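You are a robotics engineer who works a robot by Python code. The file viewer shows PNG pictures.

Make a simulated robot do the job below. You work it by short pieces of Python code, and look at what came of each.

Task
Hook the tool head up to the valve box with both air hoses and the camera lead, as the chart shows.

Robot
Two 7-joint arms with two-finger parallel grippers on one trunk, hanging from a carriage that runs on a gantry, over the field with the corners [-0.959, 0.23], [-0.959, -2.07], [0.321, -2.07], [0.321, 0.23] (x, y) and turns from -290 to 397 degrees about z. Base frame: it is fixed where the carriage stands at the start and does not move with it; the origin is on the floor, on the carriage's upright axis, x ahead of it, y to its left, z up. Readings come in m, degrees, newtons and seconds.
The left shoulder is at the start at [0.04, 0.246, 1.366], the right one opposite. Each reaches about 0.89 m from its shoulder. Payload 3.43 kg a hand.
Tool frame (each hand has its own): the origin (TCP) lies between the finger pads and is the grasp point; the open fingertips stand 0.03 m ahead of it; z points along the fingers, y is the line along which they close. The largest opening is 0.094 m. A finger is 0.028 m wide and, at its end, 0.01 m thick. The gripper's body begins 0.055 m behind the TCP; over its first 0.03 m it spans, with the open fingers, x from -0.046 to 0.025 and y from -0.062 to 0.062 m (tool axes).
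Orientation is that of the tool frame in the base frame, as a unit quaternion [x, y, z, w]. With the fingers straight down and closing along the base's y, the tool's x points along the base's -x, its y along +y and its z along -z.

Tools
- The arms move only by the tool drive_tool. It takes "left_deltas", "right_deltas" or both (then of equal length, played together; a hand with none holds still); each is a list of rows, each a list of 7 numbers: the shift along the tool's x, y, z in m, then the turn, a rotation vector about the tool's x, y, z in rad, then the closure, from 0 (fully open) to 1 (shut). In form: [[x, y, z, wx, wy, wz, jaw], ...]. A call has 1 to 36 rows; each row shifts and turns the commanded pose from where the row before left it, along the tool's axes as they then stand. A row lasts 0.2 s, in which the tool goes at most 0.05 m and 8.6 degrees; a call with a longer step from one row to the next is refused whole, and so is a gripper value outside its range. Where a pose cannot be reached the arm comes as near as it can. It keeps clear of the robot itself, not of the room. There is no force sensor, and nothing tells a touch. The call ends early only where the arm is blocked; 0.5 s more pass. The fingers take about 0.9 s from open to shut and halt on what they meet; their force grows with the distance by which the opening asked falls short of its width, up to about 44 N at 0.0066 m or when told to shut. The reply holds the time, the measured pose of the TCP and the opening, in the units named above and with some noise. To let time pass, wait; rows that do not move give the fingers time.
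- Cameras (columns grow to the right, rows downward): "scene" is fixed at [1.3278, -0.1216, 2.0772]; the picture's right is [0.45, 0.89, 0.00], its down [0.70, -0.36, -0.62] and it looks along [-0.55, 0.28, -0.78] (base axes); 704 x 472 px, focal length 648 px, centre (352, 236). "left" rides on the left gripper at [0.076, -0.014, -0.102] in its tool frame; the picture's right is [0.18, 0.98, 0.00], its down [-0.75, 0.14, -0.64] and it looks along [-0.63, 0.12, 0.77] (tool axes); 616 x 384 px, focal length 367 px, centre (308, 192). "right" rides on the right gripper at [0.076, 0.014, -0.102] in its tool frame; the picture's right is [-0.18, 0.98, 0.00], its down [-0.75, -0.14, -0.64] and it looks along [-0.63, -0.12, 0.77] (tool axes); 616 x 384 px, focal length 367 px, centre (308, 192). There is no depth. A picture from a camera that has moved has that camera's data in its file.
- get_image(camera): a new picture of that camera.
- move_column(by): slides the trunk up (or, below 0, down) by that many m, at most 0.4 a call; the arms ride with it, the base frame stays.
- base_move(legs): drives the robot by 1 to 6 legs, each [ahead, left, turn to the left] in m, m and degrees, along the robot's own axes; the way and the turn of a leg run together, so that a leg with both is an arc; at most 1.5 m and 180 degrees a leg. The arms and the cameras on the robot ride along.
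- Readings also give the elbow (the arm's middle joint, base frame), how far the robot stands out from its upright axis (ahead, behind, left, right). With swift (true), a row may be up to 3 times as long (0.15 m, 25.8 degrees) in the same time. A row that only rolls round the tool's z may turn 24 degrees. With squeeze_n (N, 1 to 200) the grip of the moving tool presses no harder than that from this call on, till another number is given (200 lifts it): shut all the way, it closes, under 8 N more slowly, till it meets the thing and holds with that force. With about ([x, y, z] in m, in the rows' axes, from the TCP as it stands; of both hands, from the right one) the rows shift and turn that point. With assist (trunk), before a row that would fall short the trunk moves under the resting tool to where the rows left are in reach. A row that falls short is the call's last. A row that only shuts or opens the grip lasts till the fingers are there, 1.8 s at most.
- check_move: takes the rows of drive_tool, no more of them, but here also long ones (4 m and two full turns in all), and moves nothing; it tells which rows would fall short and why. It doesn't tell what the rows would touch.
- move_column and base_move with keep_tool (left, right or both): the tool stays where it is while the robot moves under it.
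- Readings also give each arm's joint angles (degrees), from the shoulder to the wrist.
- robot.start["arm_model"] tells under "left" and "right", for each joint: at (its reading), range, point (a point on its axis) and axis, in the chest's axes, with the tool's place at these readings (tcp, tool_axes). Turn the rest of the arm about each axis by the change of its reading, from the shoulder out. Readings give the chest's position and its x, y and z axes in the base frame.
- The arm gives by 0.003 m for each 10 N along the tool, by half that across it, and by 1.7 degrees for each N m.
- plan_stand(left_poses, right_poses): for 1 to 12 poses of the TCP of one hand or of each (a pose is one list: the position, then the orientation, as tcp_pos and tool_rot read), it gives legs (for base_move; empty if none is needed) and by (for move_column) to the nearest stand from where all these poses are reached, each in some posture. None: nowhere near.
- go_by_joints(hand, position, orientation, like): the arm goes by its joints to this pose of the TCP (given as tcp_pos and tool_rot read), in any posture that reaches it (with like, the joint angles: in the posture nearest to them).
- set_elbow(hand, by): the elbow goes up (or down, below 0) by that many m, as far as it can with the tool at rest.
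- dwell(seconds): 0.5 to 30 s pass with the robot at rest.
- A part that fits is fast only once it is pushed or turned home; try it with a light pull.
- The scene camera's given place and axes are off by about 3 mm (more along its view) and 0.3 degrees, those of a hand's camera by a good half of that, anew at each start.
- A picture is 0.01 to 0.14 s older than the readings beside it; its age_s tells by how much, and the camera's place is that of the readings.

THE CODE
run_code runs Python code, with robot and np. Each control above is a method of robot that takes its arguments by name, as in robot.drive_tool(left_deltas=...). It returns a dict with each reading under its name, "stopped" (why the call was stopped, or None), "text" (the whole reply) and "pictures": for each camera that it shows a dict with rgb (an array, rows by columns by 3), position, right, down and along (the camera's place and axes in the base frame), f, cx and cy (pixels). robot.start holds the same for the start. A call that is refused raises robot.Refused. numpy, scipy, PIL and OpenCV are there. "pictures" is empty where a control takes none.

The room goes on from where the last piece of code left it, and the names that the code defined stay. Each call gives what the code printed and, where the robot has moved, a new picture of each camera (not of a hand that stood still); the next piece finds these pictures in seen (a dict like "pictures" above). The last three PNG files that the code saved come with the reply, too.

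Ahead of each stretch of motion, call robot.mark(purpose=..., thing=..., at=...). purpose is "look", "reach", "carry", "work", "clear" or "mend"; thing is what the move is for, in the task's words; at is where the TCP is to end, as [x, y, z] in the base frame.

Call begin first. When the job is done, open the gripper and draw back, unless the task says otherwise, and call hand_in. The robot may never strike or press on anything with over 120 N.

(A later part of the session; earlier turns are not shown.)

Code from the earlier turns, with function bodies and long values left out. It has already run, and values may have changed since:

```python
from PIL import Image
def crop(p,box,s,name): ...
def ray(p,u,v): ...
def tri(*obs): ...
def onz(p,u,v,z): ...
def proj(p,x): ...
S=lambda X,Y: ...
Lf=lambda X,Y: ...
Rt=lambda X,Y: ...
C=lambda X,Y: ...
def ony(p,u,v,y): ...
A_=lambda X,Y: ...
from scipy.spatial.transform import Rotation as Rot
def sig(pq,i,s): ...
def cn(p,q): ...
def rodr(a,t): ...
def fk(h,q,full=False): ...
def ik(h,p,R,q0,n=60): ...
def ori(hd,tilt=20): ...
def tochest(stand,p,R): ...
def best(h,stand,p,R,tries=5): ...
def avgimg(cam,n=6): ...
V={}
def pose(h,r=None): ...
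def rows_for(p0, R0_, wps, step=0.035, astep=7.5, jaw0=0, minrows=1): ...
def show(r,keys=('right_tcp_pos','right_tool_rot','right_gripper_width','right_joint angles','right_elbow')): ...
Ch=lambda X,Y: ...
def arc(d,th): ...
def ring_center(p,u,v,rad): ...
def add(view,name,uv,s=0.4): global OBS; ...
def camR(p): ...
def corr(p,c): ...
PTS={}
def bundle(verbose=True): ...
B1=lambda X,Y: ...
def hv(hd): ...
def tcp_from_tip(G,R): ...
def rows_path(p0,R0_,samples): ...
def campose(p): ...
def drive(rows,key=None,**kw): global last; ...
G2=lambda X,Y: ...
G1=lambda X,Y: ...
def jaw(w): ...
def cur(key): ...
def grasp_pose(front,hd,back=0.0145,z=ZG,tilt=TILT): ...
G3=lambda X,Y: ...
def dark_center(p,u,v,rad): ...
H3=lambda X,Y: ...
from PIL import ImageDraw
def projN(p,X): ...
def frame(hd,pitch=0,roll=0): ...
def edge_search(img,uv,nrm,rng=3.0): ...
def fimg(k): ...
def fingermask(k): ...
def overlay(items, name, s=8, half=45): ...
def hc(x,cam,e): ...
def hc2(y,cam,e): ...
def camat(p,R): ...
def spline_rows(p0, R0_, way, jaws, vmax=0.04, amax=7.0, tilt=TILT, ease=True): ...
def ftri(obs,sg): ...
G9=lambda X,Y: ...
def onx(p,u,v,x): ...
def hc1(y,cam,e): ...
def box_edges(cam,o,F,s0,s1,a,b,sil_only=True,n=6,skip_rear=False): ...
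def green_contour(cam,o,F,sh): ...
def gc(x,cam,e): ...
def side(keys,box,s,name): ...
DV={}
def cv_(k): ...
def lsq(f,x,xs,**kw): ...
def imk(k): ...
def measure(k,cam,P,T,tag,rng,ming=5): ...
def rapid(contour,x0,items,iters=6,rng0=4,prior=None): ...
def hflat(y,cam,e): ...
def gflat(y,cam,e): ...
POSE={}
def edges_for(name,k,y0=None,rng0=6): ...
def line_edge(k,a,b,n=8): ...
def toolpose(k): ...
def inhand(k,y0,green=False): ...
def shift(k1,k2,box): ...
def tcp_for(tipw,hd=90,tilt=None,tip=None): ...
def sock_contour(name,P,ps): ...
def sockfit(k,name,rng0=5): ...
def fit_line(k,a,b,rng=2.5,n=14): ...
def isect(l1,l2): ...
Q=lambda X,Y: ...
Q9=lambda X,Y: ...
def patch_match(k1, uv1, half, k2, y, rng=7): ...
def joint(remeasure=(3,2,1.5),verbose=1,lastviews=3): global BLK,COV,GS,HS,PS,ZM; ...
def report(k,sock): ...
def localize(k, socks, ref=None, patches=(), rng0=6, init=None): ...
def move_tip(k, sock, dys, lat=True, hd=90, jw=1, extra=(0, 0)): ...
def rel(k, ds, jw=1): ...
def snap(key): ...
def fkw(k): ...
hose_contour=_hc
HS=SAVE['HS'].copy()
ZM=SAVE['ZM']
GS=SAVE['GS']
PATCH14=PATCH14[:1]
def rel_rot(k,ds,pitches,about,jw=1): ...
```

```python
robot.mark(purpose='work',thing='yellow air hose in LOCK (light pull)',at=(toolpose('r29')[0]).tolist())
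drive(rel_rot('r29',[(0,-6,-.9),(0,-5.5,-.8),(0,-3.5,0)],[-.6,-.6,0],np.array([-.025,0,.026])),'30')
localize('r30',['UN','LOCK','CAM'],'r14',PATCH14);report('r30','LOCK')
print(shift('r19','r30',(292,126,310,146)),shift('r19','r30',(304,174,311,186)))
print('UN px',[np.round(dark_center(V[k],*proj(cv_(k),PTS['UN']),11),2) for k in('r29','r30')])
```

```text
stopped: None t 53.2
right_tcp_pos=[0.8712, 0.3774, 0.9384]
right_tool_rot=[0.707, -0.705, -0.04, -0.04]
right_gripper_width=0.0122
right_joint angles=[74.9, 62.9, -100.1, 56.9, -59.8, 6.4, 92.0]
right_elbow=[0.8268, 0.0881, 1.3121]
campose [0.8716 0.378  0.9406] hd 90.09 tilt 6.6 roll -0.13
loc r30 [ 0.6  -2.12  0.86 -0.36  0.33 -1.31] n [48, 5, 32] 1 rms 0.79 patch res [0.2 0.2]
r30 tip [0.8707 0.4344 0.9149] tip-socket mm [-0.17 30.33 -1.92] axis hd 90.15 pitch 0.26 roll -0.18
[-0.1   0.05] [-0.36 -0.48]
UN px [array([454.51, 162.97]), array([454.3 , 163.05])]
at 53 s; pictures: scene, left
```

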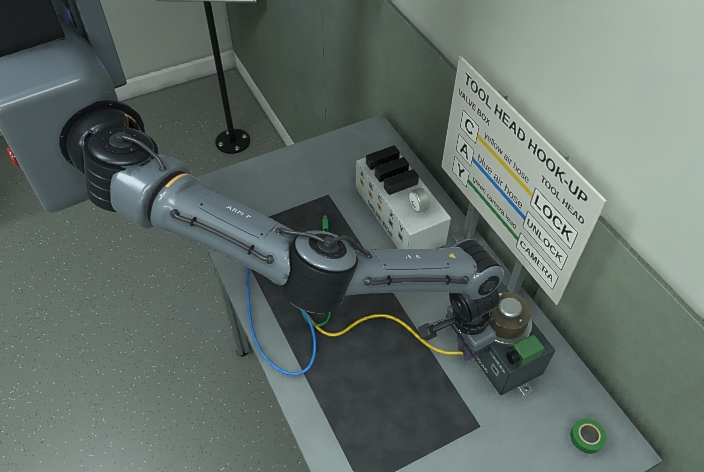

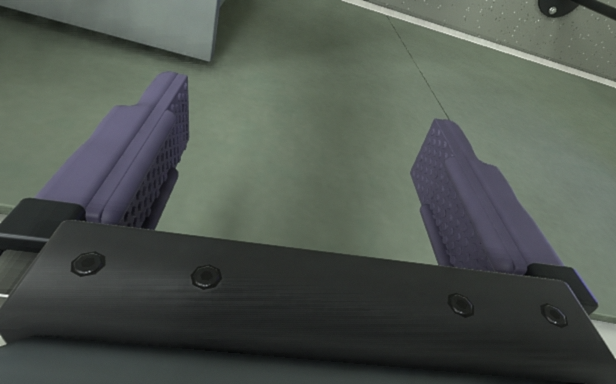

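```python
robot.mark(purpose='clear',thing='yellow air hose in LOCK',at=(toolpose('r30')[0]+[-.004,-.03,.035]).tolist())
drive(rel('r30',[(0,2.5,0)],jw=jaw(.02))+[[0,0,0,0,0,0,jaw(.045)]]+rel('r30',[(0,-10,10),(-4,-20,22)],jw=jaw(.06)),'31')
localize('r31',['UN','CAM'],'r14',PATCH14);report('r31','LOCK')
crop(V['r31'],(230,80,400,230),7,'a.png');crop(V['s31'],(210,180,560,440),4,'b.png')
```

```text
stopped: None t 55.5
right_tcp_pos=[0.8684, 0.3475, 0.9709]
right_tool_rot=[0.707, -0.705, -0.04, -0.04]
right_gripper_width=0.0604
right_joint angles=[77.4, 71.3, -97.7, 69.9, -63.7, 2.2, 94.9]
right_elbow=[0.8516, 0.0484, 1.3303]
campose [0.8675 0.3476 0.9727] hd 90.03 tilt 6.58 roll -0.02
loc r31 [-0.56 -1.6  -0.04  0.87 -0.5  -0.23] n [0, 0] 1 rms 0.16 patch res [-0.1 -0.2]
r31 tip [0.8679 0.4033 0.9477] tip-socket mm [-3.01 -0.78 30.9 ] axis hd 90.02 pitch 0.17 roll -0.04
at 56 s; pictures: scene, right, a.png, b.png
```

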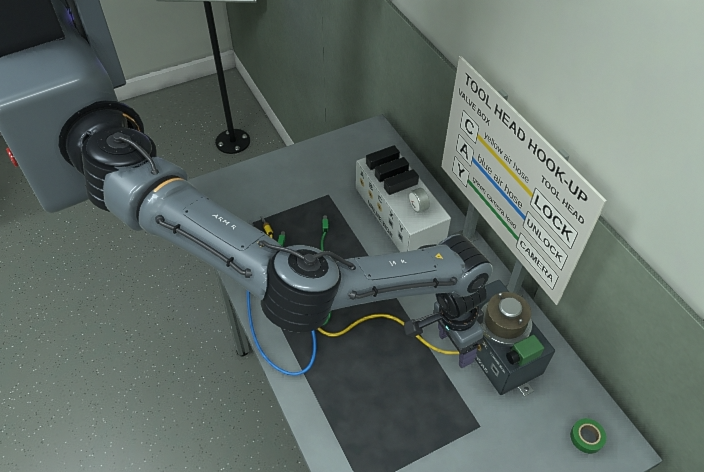

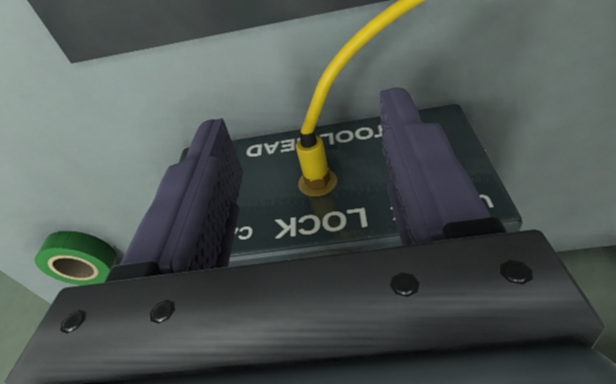

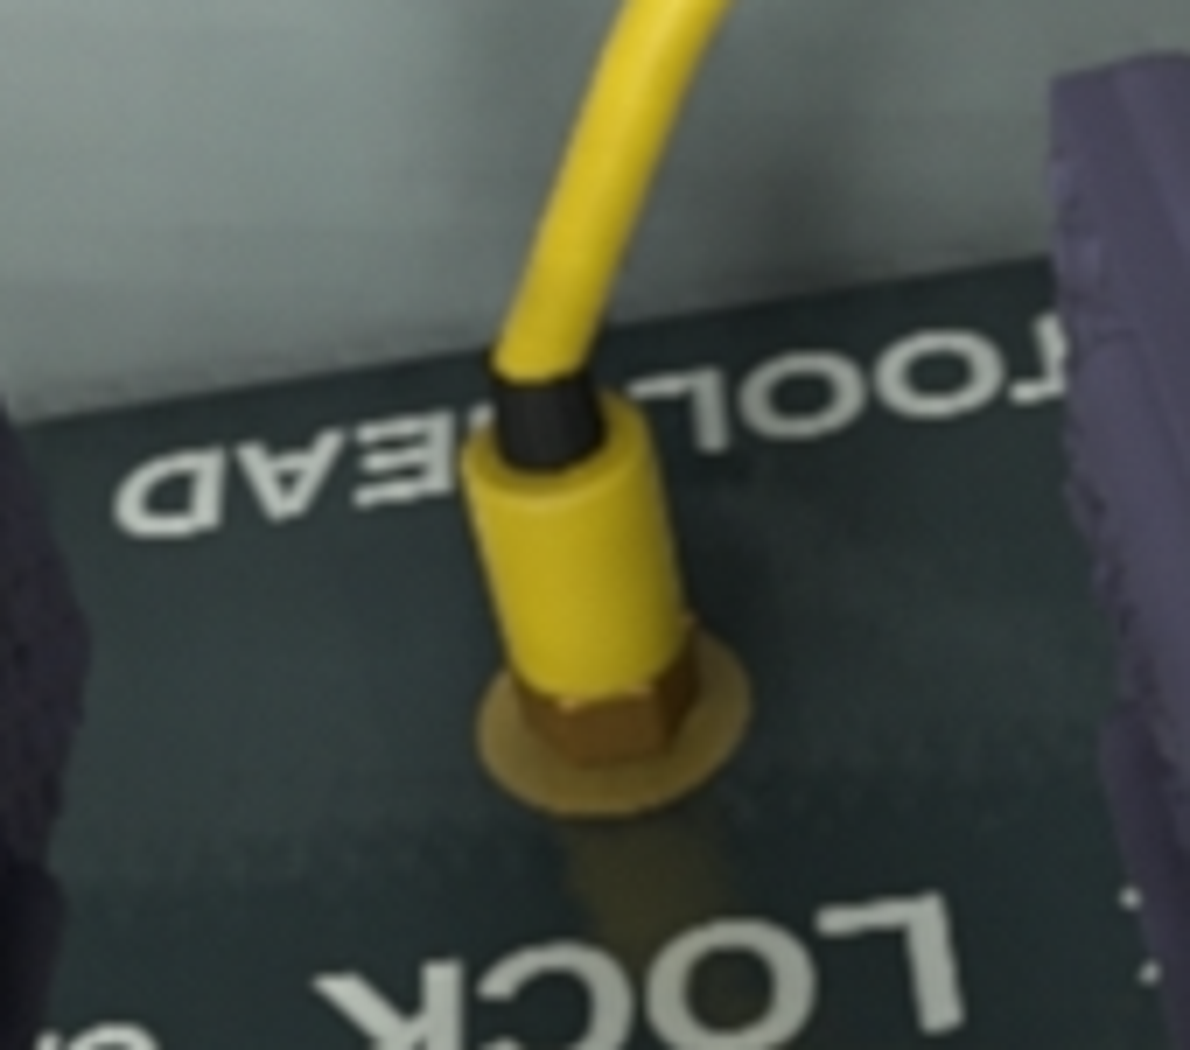

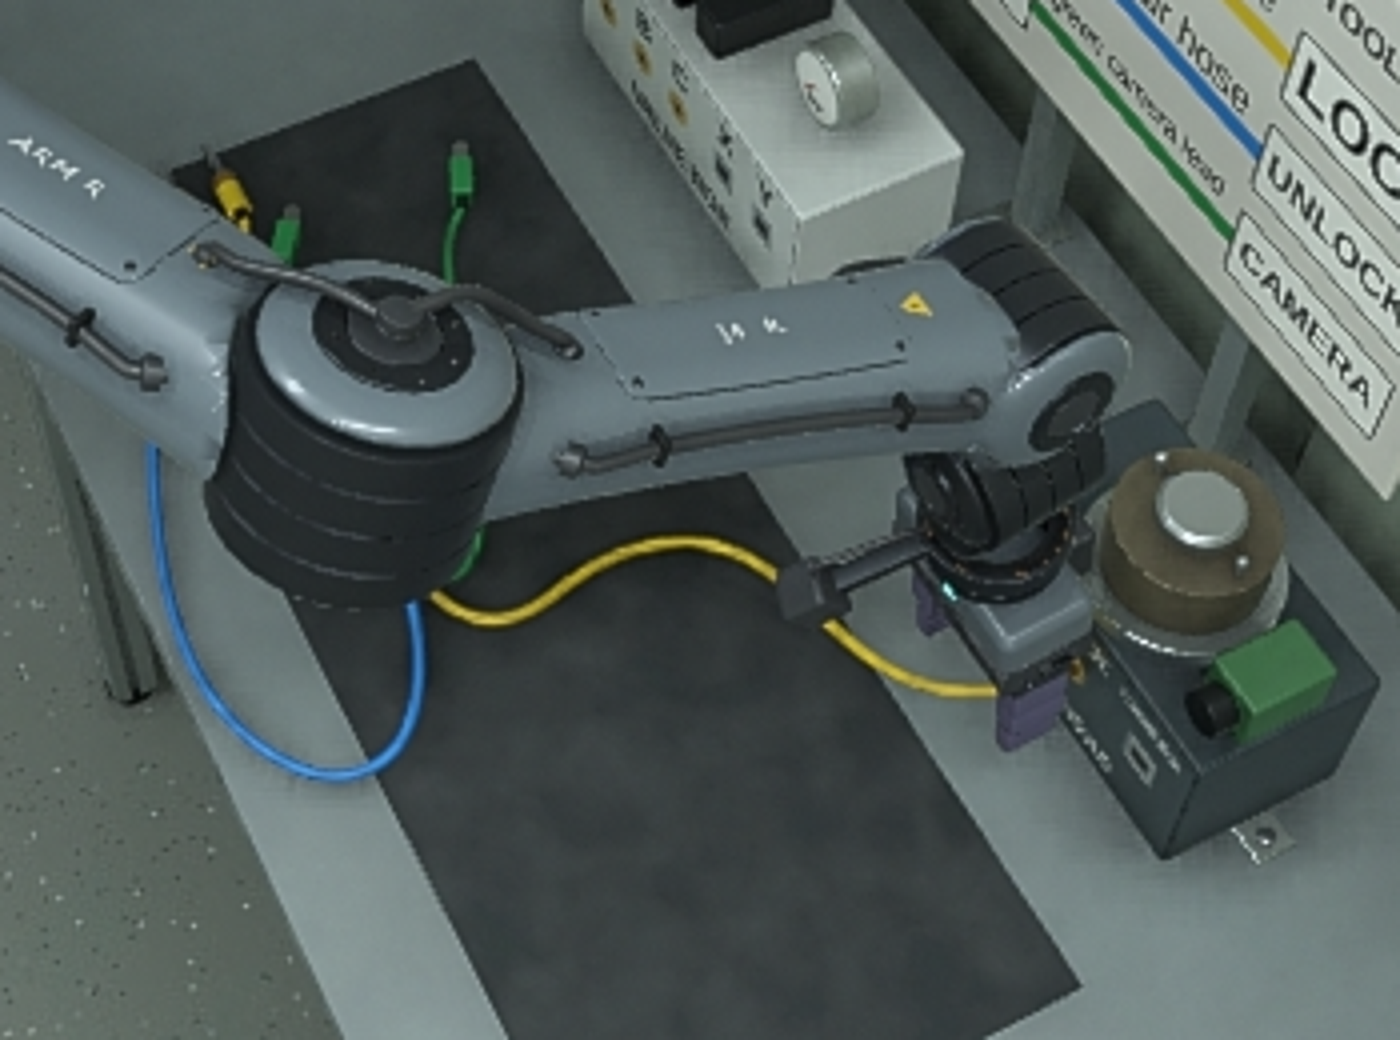

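```python
PAT9=[(Q9(740,315),(18,10),PTS['tT'][1]),(Q9(490,360),(16,10),PTS['tT'][1]),(Q9(600,620),(30,12),PTS['tT'][1])]
localize('r31',['LOCK'],'r9',PAT9,init=DV['r31'])
def hsock(y,cam,e):
    sh=HS*y[3];P,T,ok=hose_contour(cam,PTS[e]+[y[0],y[1],0],frame(90+y[4],0,y[2]),sh);loc=(P-PTS[e])[:,1];return P,T,ok&(loc<sh[2]+y[1]+.0005)
hsock.xs=np.array([.001,.001,5,.01,1])
y,sd,M,md=rapid(hsock,[0,-.028,0,1,0],[('r31','LOCK')],prior=lambda y:np.r_[y[2]/10,y[4]/1]);print(y,sd,md,'gap',-y[1]-HS[2]*y[3])
overlay([('r31',hsock(y,cv_('r31'),'LOCK')[0][M[0][5]],M[0][2][M[0][4]])],'a.png',s=9,half=45)
def tiles(lst,name,s=8,half=32):
    ims=[]
    for k,c in lst:
        im=Image.fromarray(np.clip((V[k]['rgb']/255.)**.65*300,0,255).astype(np.uint8)).crop((c[0]-half,c[1]-half,c[0]+half,c[1]+half)).resize((2*half*s,)*2,Image.BICUBIC);ImageDraw.Draw(im).text((4,4),k,fill='white');ims.append(im)
    nc=3;nr=-(-len(ims)//nc);W=ims[0].width;o=Image.new('RGB',(W*nc,W*nr))
    for i,t in enumerate(ims):o.paste(t,(i%nc*W,i//nc*W))
    o.save(name)
tiles([('r10',(125,105)),('r11',(65,120)),('r7',(32,120)),('r7',(355,55)),('r11',(375,65)),('r5',(110,228))],'b.png')
```

```text
loc r31 [-0.37 -1.99  0.85  0.1  -0.78 -1.02] n [32] 3 rms 1.04 patch res [-0.3  0.4 -0.1  1.2  0.8  0.8]
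[-0.     -0.0284 -1.9625  1.0102  0.6753] [0.0001 0.0002 3.0102 0.0057 0.4467] 0.329990728589585 gap 0.0011046159985189478
at 56 s; pictures: a.png, b.png
```

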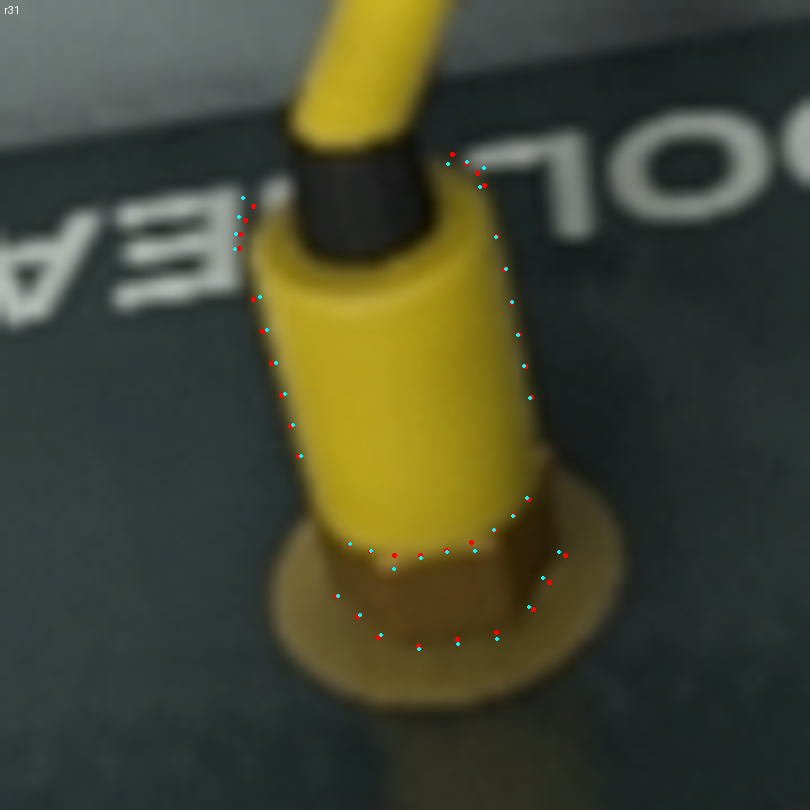

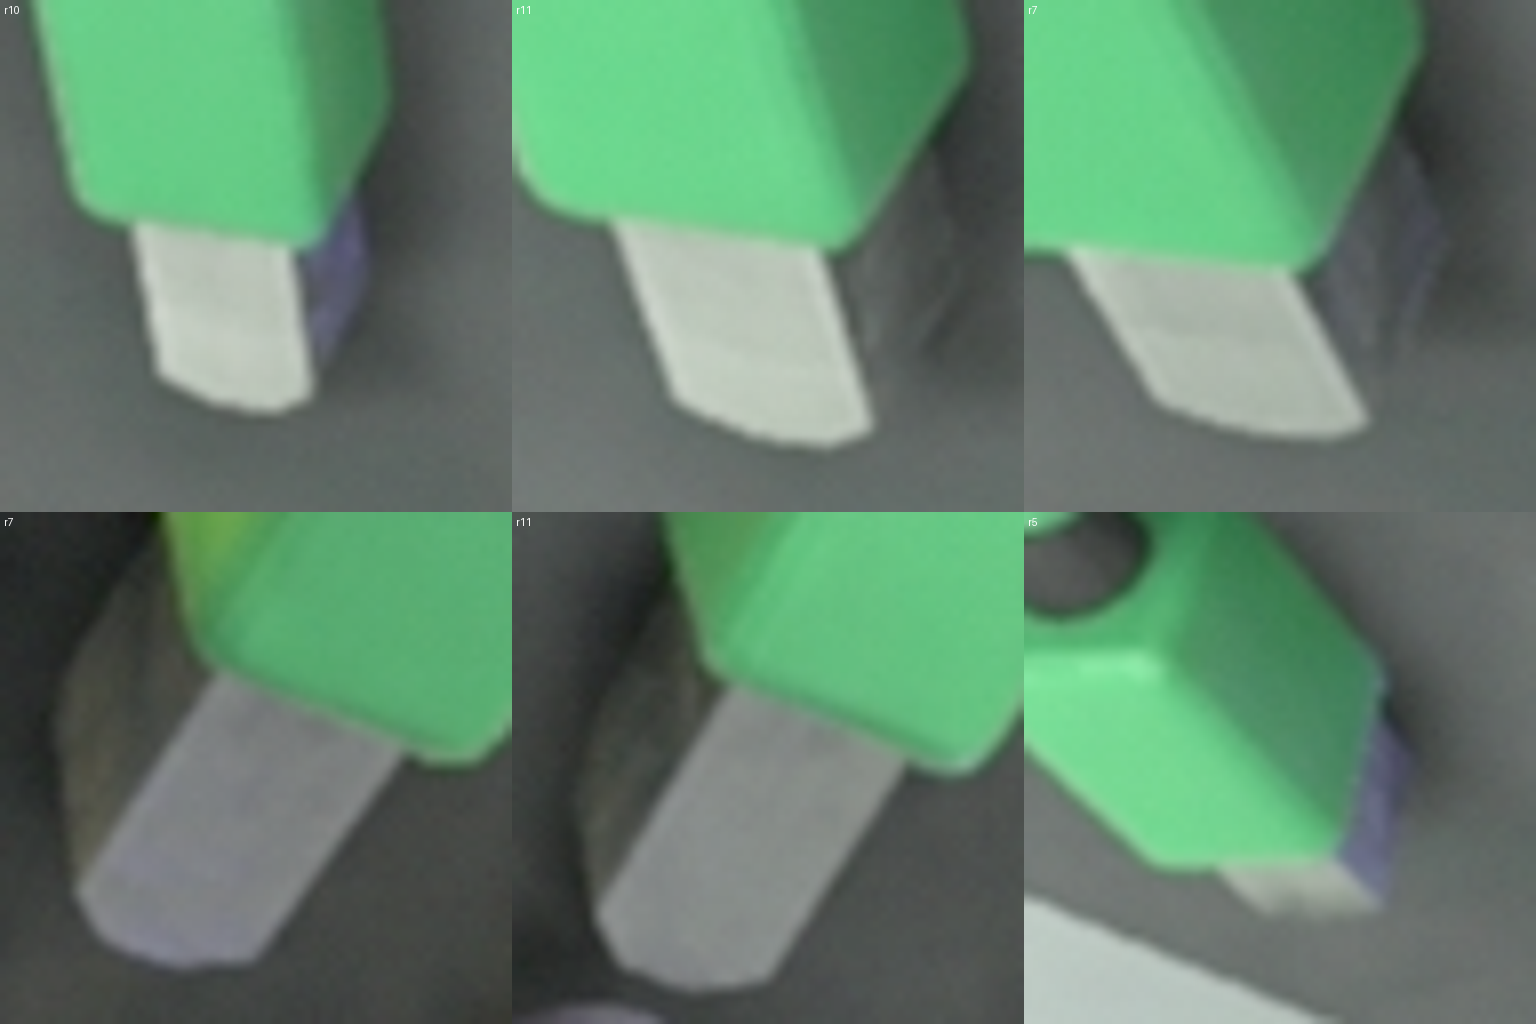

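```python
print(PTS['LOCK'][2]-ZM-HS[0])
ZM0=ZM;ZM=ZM0+0.0023+0.00013;HS=HS*0.98
c11=cv_('r11');c10=cv_('r10');c7=cv_('r7');c5=cv_('r5')
T10=lambda X,Y:(93+X/8,73+Y/8);T11=lambda X,Y:(33+(X-512)/8,88+Y/8);T7=lambda X,Y:(0+(X-1024)/8,88+Y/8);T5=lambda X,Y:(78+(X-1024)/8,196+(Y-512)/8)
nl=tri((c10,*T10(158,372)),(c11,*T11(675,398)),(c7,*T7(1155,398)),(c5,*T5(1265,910)))
nr=tri((c10,*T10(315,392)),(c11,*T11(874,428)),(c7,*T7(1369,420)),(c5,*T5(1388,903)))
print('nose top corners',nl,nr,np.linalg.norm(nl[0]-nr[0]))
for c,q in((c10,T10(370,258)),(c7,T7(1443,235)),(c5,T5(1413,757))):
    o,d=ray(c,*q);t=np.dot((nr[0]-o)[:2],d[:2])/np.dot(d[:2],d[:2]);print('nose bottom corner',o+t*d)
bt=tri((c10,*T10(315,245)),(c11,*T11(845,250)),(c7,*T7(1310,270)),(c5,*T5(1335,858)));bb=tri((c10,*T10(390,105)),(c11,*T11(970,65)),(c7,*T7(1422,45)),(c5,*T5(1384,680)));print('body front top/bottom',bt,bb)
print(POSE['g2'],GS)
```

```text
0.04466809435477879
nose top corners (array([0.3936, 0.2954, 0.8773]), [7.961354596639518e-05, 0.00011012147667628186, 0.00011059226921798416, 9.390892338090105e-05]) (array([0.3903, 0.2874, 0.8773]), [0.00018896602593033773, 0.00020449356074986699, 0.0001599923619578259, 0.00019219994695710216]) 0.008633356553243845
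nose bottom corner [0.3907 0.2877 0.8636]
nose bottom corner [0.3905 0.2875 0.8661]
nose bottom corner [0.3906 0.2876 0.8655]
body front top/bottom (array([0.401 , 0.2803, 0.8797]), [0.00011553831354192492, 6.074857272802119e-05, 0.00019587634940272753, 0.00010987737409042515]) (array([0.4014, 0.2795, 0.8664]), [0.0002684703903119897, 3.9146443294728956e-05, 0.0003165157807421972, 0.00011509288155582607])
[  0.4274   0.2756 156.1153] [0.0063 0.0071 0.0267 0.0046 0.0049 0.0408]
at 56 s; pictures: none, as the robot has not moved
```

```python
ZM=ZM0;HS=HS/0.98
hd=156.1;h=hv(hd);yl=np.cross([0,0,1],h)   # tool +y in the world
cen=np.array([0.4274,0.2756,0])+0.0135*h
ps=cen+0.015*yl;ps[2]=0.9045;print(ps)
p0,R0_=toolpose('r31')
way=[(0.80,0.31,1.0,97,6),(0.62,0.28,1.0,125,4),(0.47,0.268,0.965,150,1),(*(ps[:2]-0.003*h[:2]),0.928,hd,0),(*ps,hd,0)]
rows=spline_rows(p0,R0_,way,[jaw(.06),jaw(.06),jaw(.055),jaw(.05),jaw(.05),jaw(.05)],vmax=.04);print(len(rows),robot.check_move(right_deltas=rows)['text'])
robot.mark(purpose='reach',thing='green camera lead (plug lies on edge)',at=ps.tolist())
drive(rows,'32')
y,sd,M,md=rapid(gflat,POSE['g2'],[('r32',0)],rng0=6);print(y,md)
p_,R_=toolpose('r32');print('plug centre in tool',R_.T@(np.r_[y[:2],ZM+GS[1]]+.0135*hv(y[2])-p_))
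crop(V['r32'],(180,60,440,260),5,'a.png');crop(V['s32'],(435,315,505,375),14,'b.png')
```

```text
[0.409  0.2674 0.9045]
16 every row is in reach
stopped: None t 59.9
right_tcp_pos=[0.4084, 0.2685, 0.906]
right_tool_rot=[0.978, -0.207, 0.0, 0.002]
right_gripper_width=0.0505
right_joint angles=[76.9, 28.5, -107.5, 95.4, -67.2, -13.4, 95.1]
right_elbow=[0.6592, 0.1999, 1.2857]
campose [0.4097 0.2696 0.908 ] hd 156.15 tilt 0.07 roll 0.17
[  0.4278   0.2759 156.3505] 0.08600011248119098
plug centre in tool [ 0.0005 -0.0131  0.0358]
at 60 s; pictures: scene, right, a.png, b.png
```

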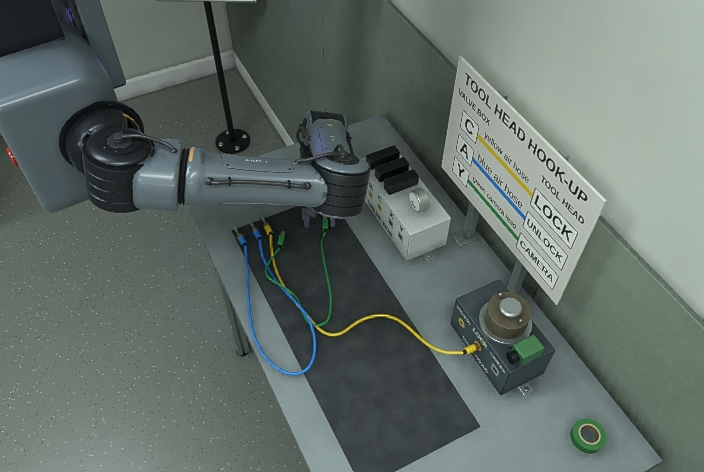

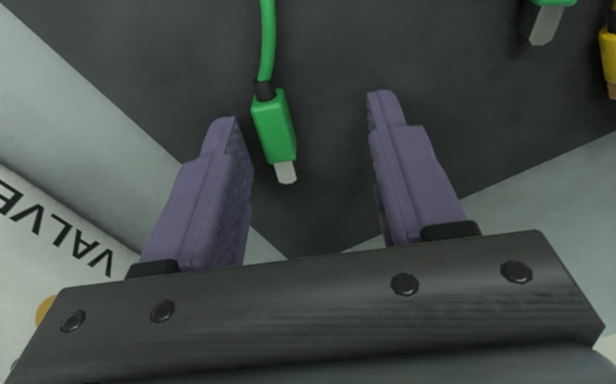

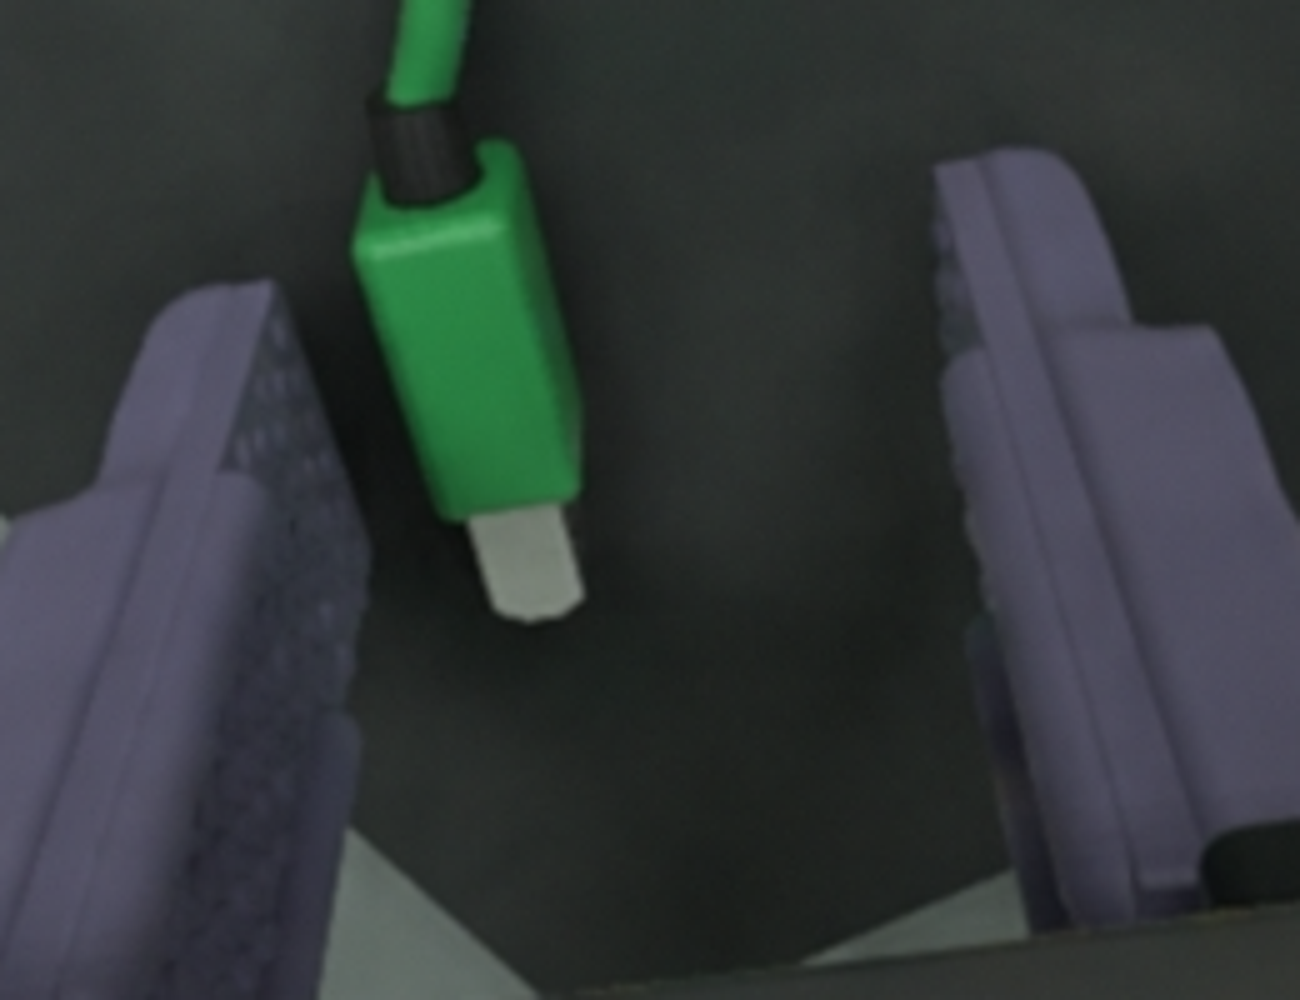

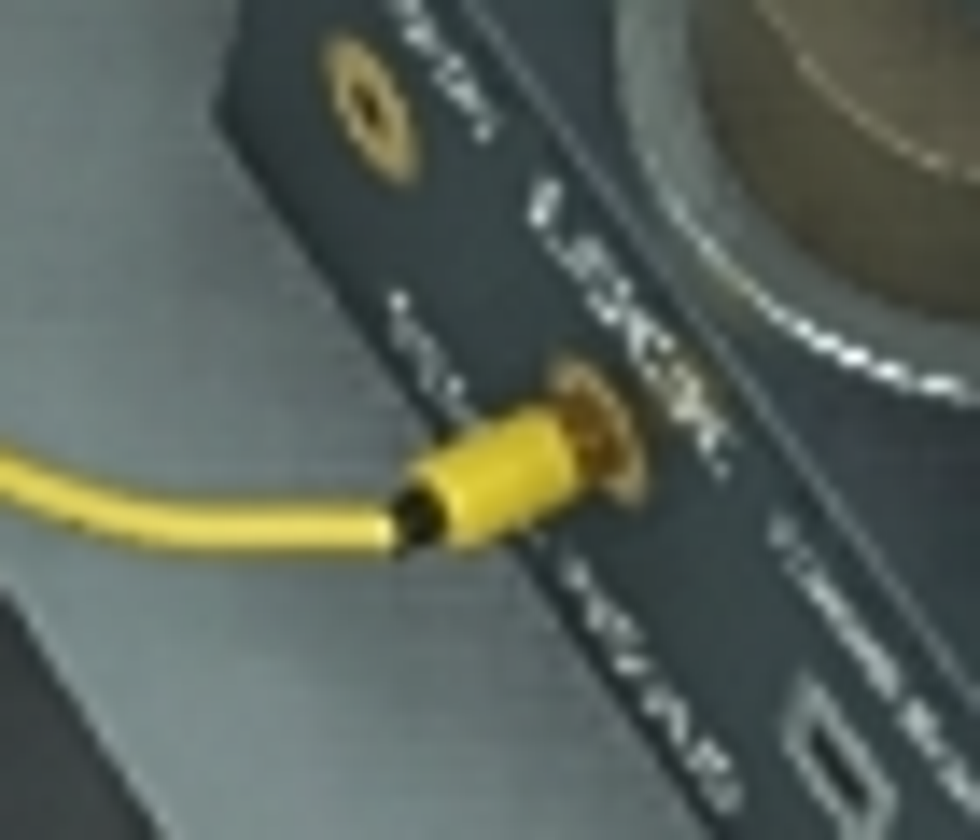

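```python
def tip_over(k,gap,dz,sg=1,back=25):
    # tool y (mm) and height (mm) relative to the present pose
    pts=[(gap-2.5,dz),(gap,dz+.2),(gap+3,dz+3),(gap+7,dz+5),(gap+12,dz+5.9),(gap+16,dz+5.5),(gap+20,dz+5),(gap+20,dz+5),(gap+10,dz+8),(gap+20-back,dz+9)]
    d=np.diff(np.array([(0,0)]+pts),axis=0)*1e-3;return d
w=jaw(.05)
rows=[[0,float(a),float(-b),0,0,0,w] for a,b in tip_over('r32',6.1,-3.0)]
robot.mark(purpose='work',thing='green camera lead (roll the plug onto its flat side)',at=(ps+[0,0,.009]).tolist())
drive(rows,'33')
crop(V['r33'],(180,30,440,230),5,'a.png')
```

```text
stopped: None t 62.4
right_tcp_pos=[0.4077, 0.2673, 0.9124]
right_tool_rot=[0.978, -0.207, 0.0, 0.002]
right_gripper_width=0.0505
right_joint angles=[77.0, 28.9, -106.6, 96.4, -68.3, -13.6, 95.7]
right_elbow=[0.66, 0.1992, 1.2851]
campose [0.4074 0.2671 0.914 ] hd 156.1 tilt 0.14 roll 0.17
at 62 s; pictures: scene, right, a.png
```

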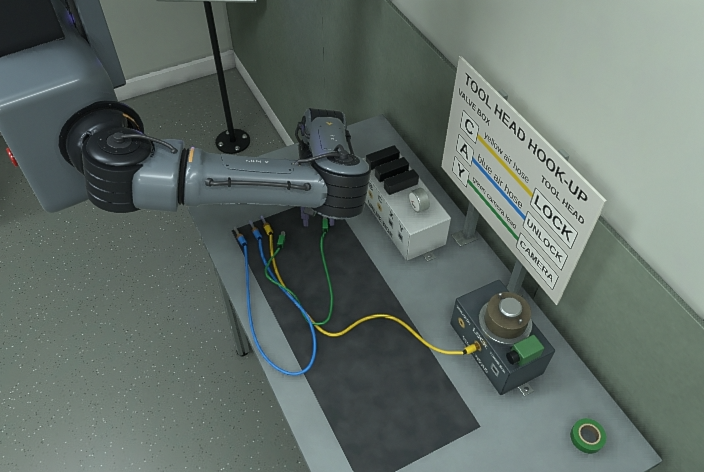

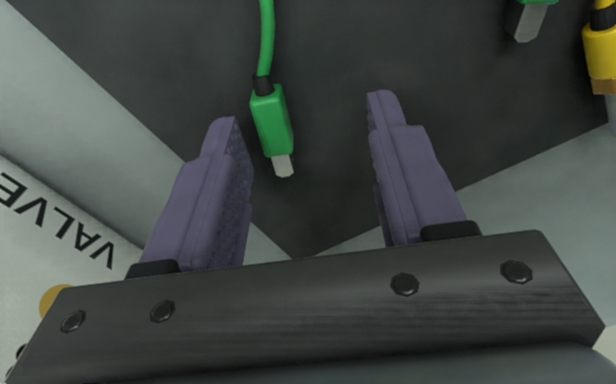

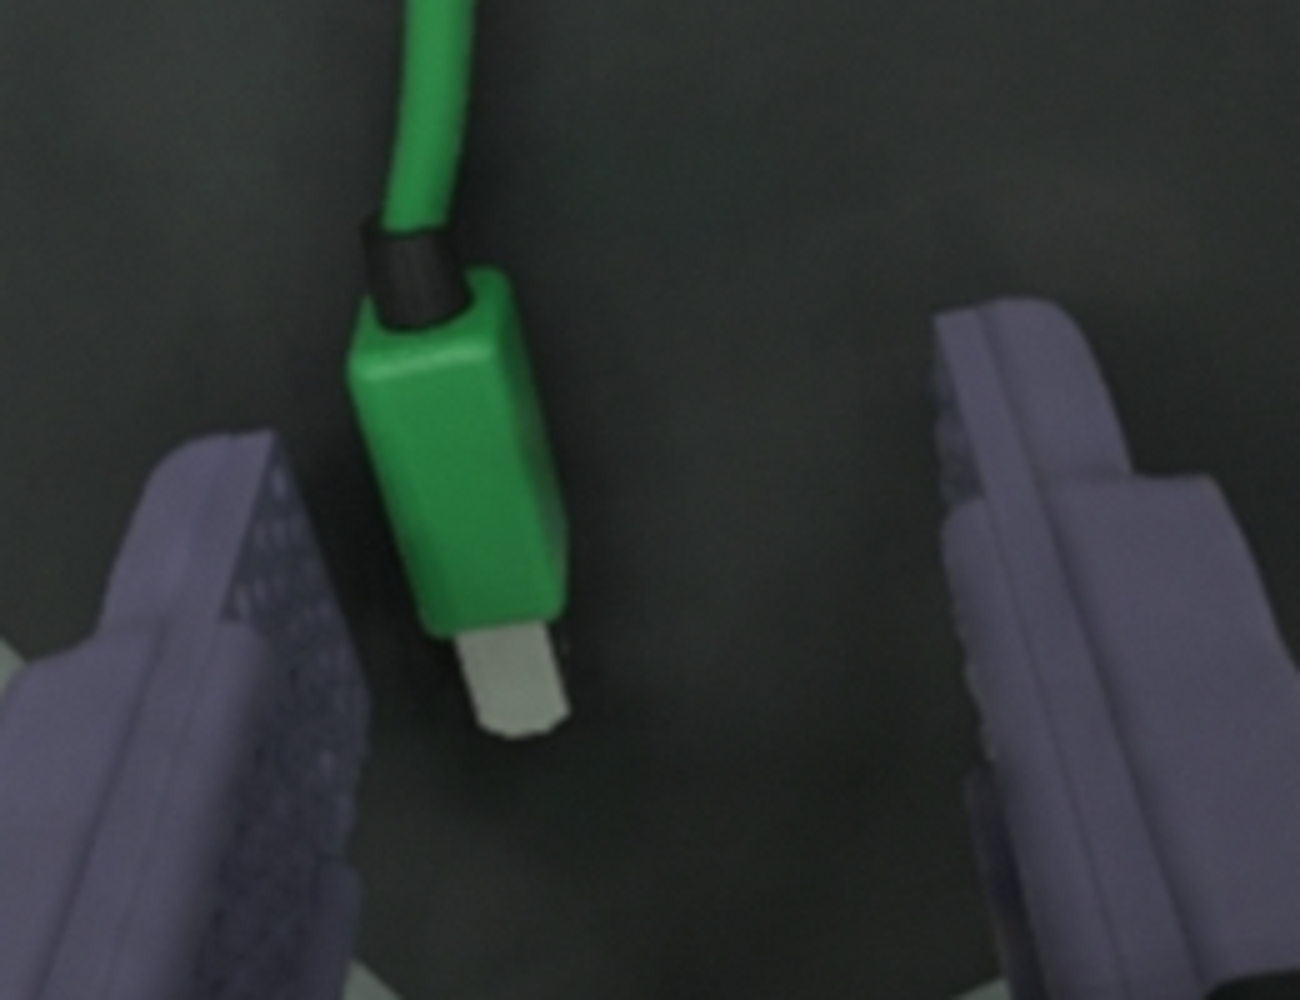

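```python
y,sd,M,md=rapid(gflat,POSE['g2'],[('r33',0)],rng0=6);print(y,md)
p_,R_=toolpose('r33');cc=R_.T@(np.r_[y[:2],ZM+GS[1]]+.0135*hv(y[2])-p_);print('plug centre in tool',cc)
gap=(cc[1]-.006+.0252)*1e3;dz=901.5-913.7;print(gap,dz)
pts=[(gap-4,dz+3),(gap-2,dz),(gap,dz+.1),(gap+3,dz+2.6),(gap+7,dz+4.6),(gap+12,dz+5.6),(gap+17,dz+5.4),(gap+21,dz+4.9)]
d=np.diff(np.array([(0,0)]+pts),axis=0)*1e-3
robot.mark(purpose='mend',thing='green camera lead (roll the plug onto its flat side)',at=(p_+R_@[0,(gap+21)*1e-3,-(dz+4.9)*1e-3]).tolist())
drive([[0,float(a),float(-b),0,0,0,w] for a,b in d],'34')
crop(V['r34'],(160,30,420,230),5,'a.png');crop(V['s34'],(290,195,360,335),7,'b.png')
```

```text
[  0.4257   0.2747 155.4935] 0.10069136053146266
plug centre in tool [ 0.0002 -0.0146  0.0419]
4.60707420114416 -12.200000000000045
stopped: None t 64.9
right_tcp_pos=[0.3976, 0.2462, 0.9062]
right_tool_rot=[0.978, -0.207, -0.001, 0.001]
right_gripper_width=0.0504
right_joint angles=[75.4, 28.1, -106.5, 99.3, -68.6, -16.3, 99.1]
right_elbow=[0.6603, 0.1954, 1.2789]
campose [0.398  0.2436 0.9071] hd 156.12 tilt 0.16 roll 0.09
at 65 s; pictures: scene, right, a.png, b.png
```

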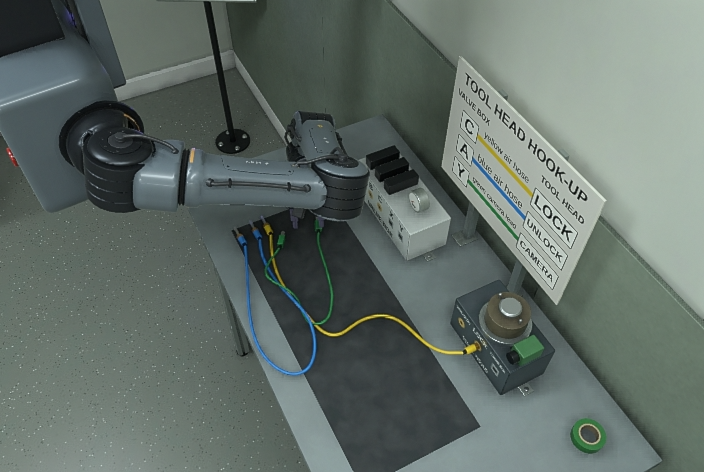

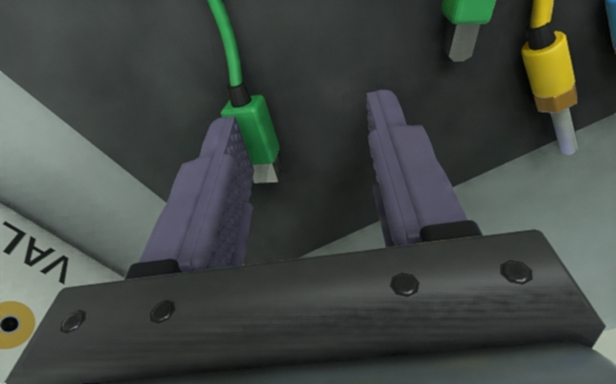

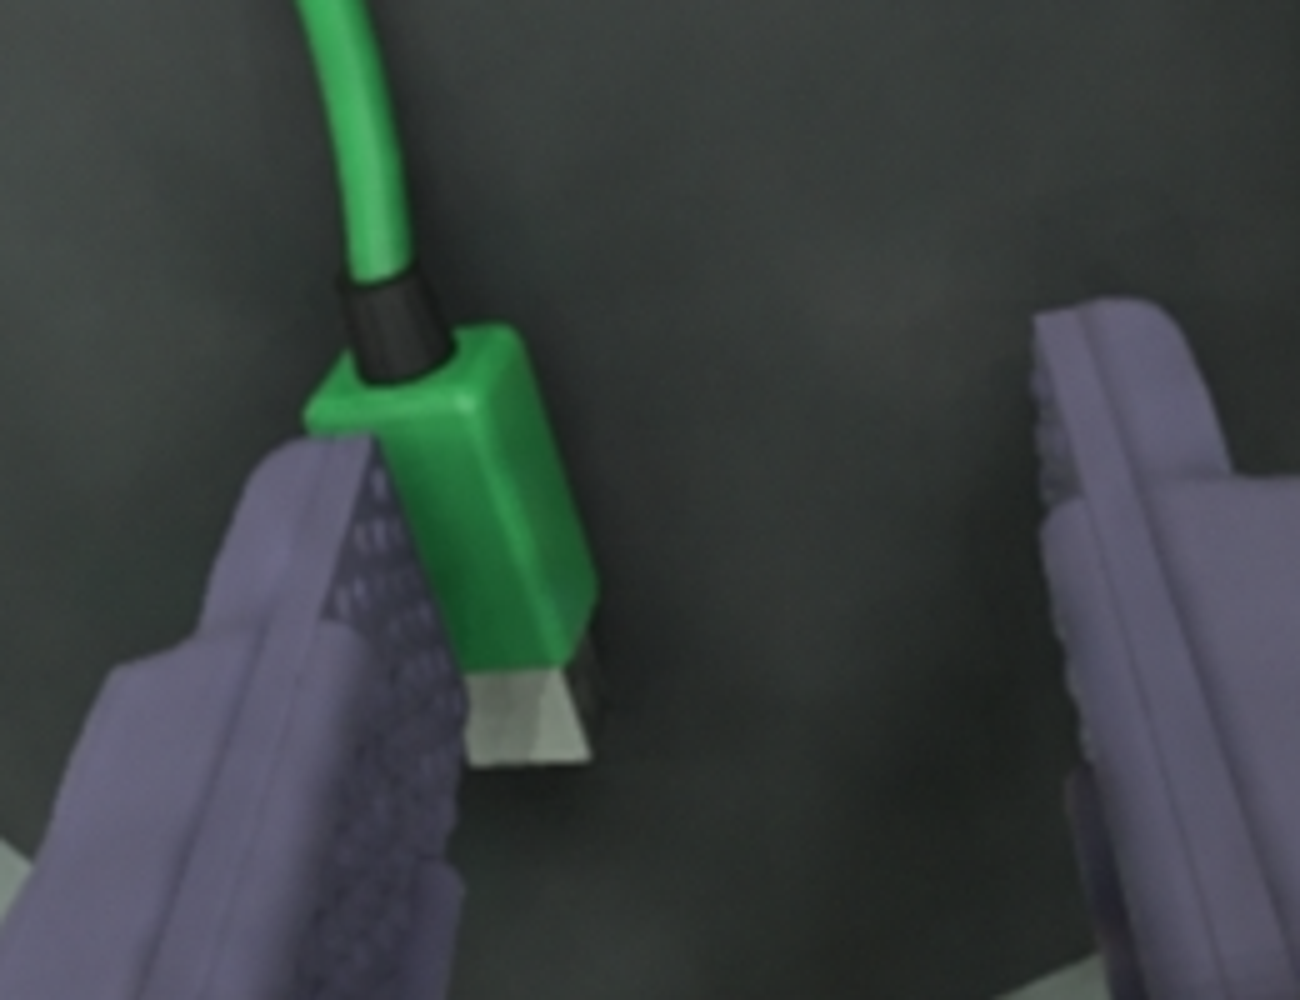

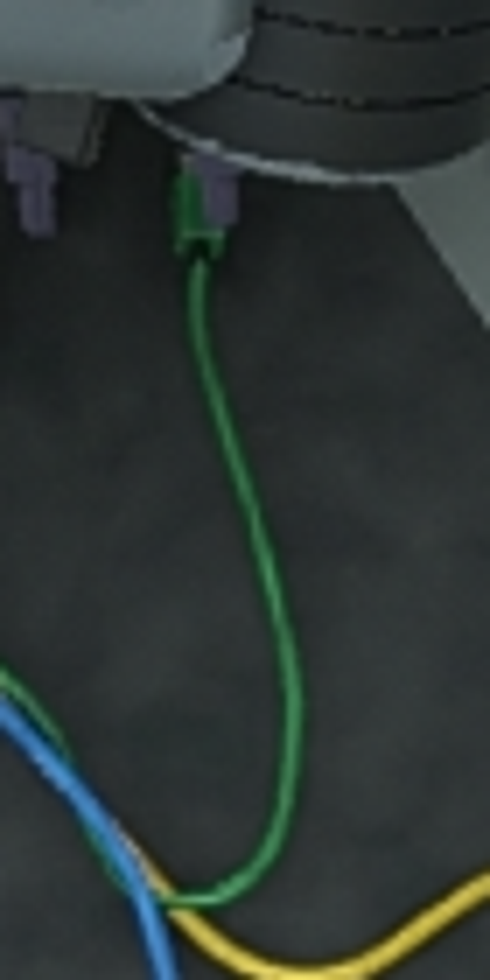

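```python
# green plug, flat frame: a = half of wide side, b = half of thin side
GF=np.array([.0080,.0062,.0268,.0059,.0042,.0408])
def green_edges(cam,o,F,sh,fil=.0012):
    a,b,L,c_,d,Lt=sh;c=F.T@(cam['position']-o);P=[];T=[];ok=[]
    for p,t,v in box_edges(cam,o,F,0,L,a,b):
        sgn=np.sign(p-[L/2,0,0])*(1-t);p=p-sgn*fil*.293
        P.append(p);T.append(t);ok.append(v and not(p[0]<.001 and np.hypot(*(p+(c-p)*(-.004/c[0] if c[0]<0 else 0))[1:])<.0058))
    for p,t,v in box_edges(cam,o,F,L,Lt,c_,d,n=4):
        if p[0]==L:v=False
        q=p+(c-p)*(L-p[0])/(c[0]-p[0])
        if abs(q[1])<a+.0008 and abs(q[2])<b+.0008:v=False
        P.append(p);T.append(t);ok.append(v)
    return o+np.array(P)@F.T,np.array(T)@F.T,np.array(ok)
ZG0=0.8637
def groll(y,cam,e):
    r=np.radians(y[3]);return green_edges(cam,np.r_[y[:2],ZG0+GF[0]*abs(np.sin(r))+GF[1]*abs(np.cos(r))],frame(y[2],0,y[3]),GF)
groll.xs=np.array([.001,.001,1,2])
ov=[]
for k,y0 in(('r33',[.4257,.2747,155.5,90]),('r34',[.420,.261,158,10]),('r34',[.420,.261,158,-10])):
    y,sd,M,md=rapid(groll,y0,[(k,0)],rng0=7,iters=8);print(k,y,sd,md);ov.append((k,groll(y,cv_(k),0)[0][M[0][5]],M[0][2][M[0][4]]))
overlay(ov,'a.png',s=4,half=58)
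c=cv_('r34');G4=lambda X,Y:(160+X/5,30+Y/5)
p_,R_=toolpose('r34')
# roll from the rear top edge, taken to lie in the plane of the rear face
A1,A2=[(lambda o,d:o+d*((np.r_[y[:2],0]-o)@hv(y[2]))/(d@hv(y[2])))(*ray(c,*G4(*q))) for q in((312,412),(470,400))];print(A1,A2,np.degrees(np.arctan2((A2-A1)[2],np.linalg.norm((A2-A1)[:2]))),np.linalg.norm(A2-A1))
```

```text
r33 [  0.426    0.2749 156.7056  93.6748] [0.0001 0.0001 0.2277 0.402 ] 0.3000486062687152
r34 [  0.4205   0.2598 158.0765  13.7904] [0.0001 0.0001 0.2836 0.9532] 0.2632371652415624
r34 [  0.4204   0.2591 154.4799  14.1024] [0.0001 0.0001 0.2821 1.1503] 0.35201538842340374
[0.4237 0.2661 0.8771] [0.4181 0.2542 0.8792] 8.877604665610887 0.013324221950919356
at 65 s; pictures: a.png
```

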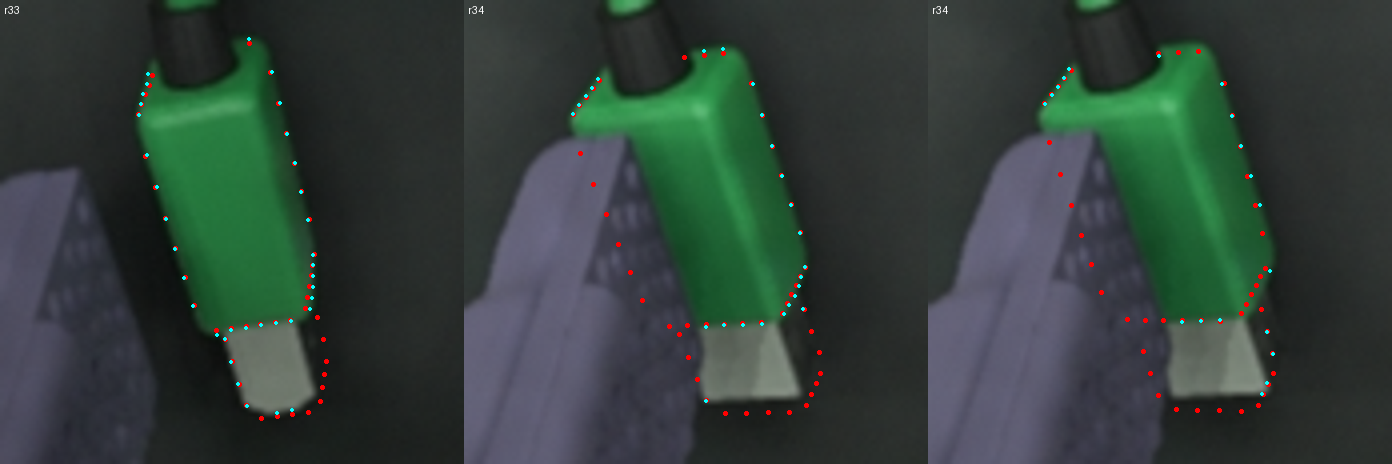

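```python
robot.mark(purpose='work',thing='green camera lead (press the plug flat)',at=(toolpose('r34')[0]-[0,0,.002]).tolist())
drive([[0,.001,.002,0,0,0,w],[0,0,.0008,0,0,0,w]]+[[0,0,0,0,0,0,w]]*3,'35')
y,sd,M,md=rapid(groll,[.4205,.2598,157,3],[('r35',0)],rng0=5,iters=8);print(y,sd,md)
drive([[0,0,-.002,0,0,0,w],[0,0,-.003,0,0,0,w]],'36')
y,sd,M,md=rapid(groll,[.4205,.2598,157,10],[('r36',0)],rng0=5,iters=8);print(y,sd,md)
side(['r34','r35','r36'],(210,60,300,200),5.5,'a.png');side(['s33','s35','s36'],(285,210,355,335),6,'b.png')
```

```text
stopped: None t 66.1
right_tcp_pos=[0.397, 0.2419, 0.9047]
right_tool_rot=[0.978, -0.207, 0.0, -0.001]
right_gripper_width=0.0502
right_joint angles=[75.2, 28.0, -106.6, 99.4, -68.6, -16.7, 99.4]
right_elbow=[0.6596, 0.1987, 1.2783]
campose [0.3971 0.2425 0.905 ] hd 156.07 tilt 0.15 roll 0.02
[  0.4202   0.2588 158.0035   3.5527] [0.0001 0.0001 0.2514 0.661 ] 0.10787659057896822
stopped: None t 66.8
right_tcp_pos=[0.397, 0.2445, 0.907]
right_tool_rot=[0.978, -0.207, 0.0, 0.001]
right_gripper_width=0.0506
right_joint angles=[76.3, 27.9, -107.7, 99.7, -68.1, -15.7, 99.8]
right_elbow=[0.6574, 0.2008, 1.2812]
campose [0.3965 0.2436 0.908 ] hd 156.21 tilt 0.05 roll 0.24
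[  0.4185   0.2604 158.5694  10.1378] [0.0001 0.0001 0.3497 0.9764] 0.34451997186469824
at 67 s; pictures: scene, a.png, b.png
```

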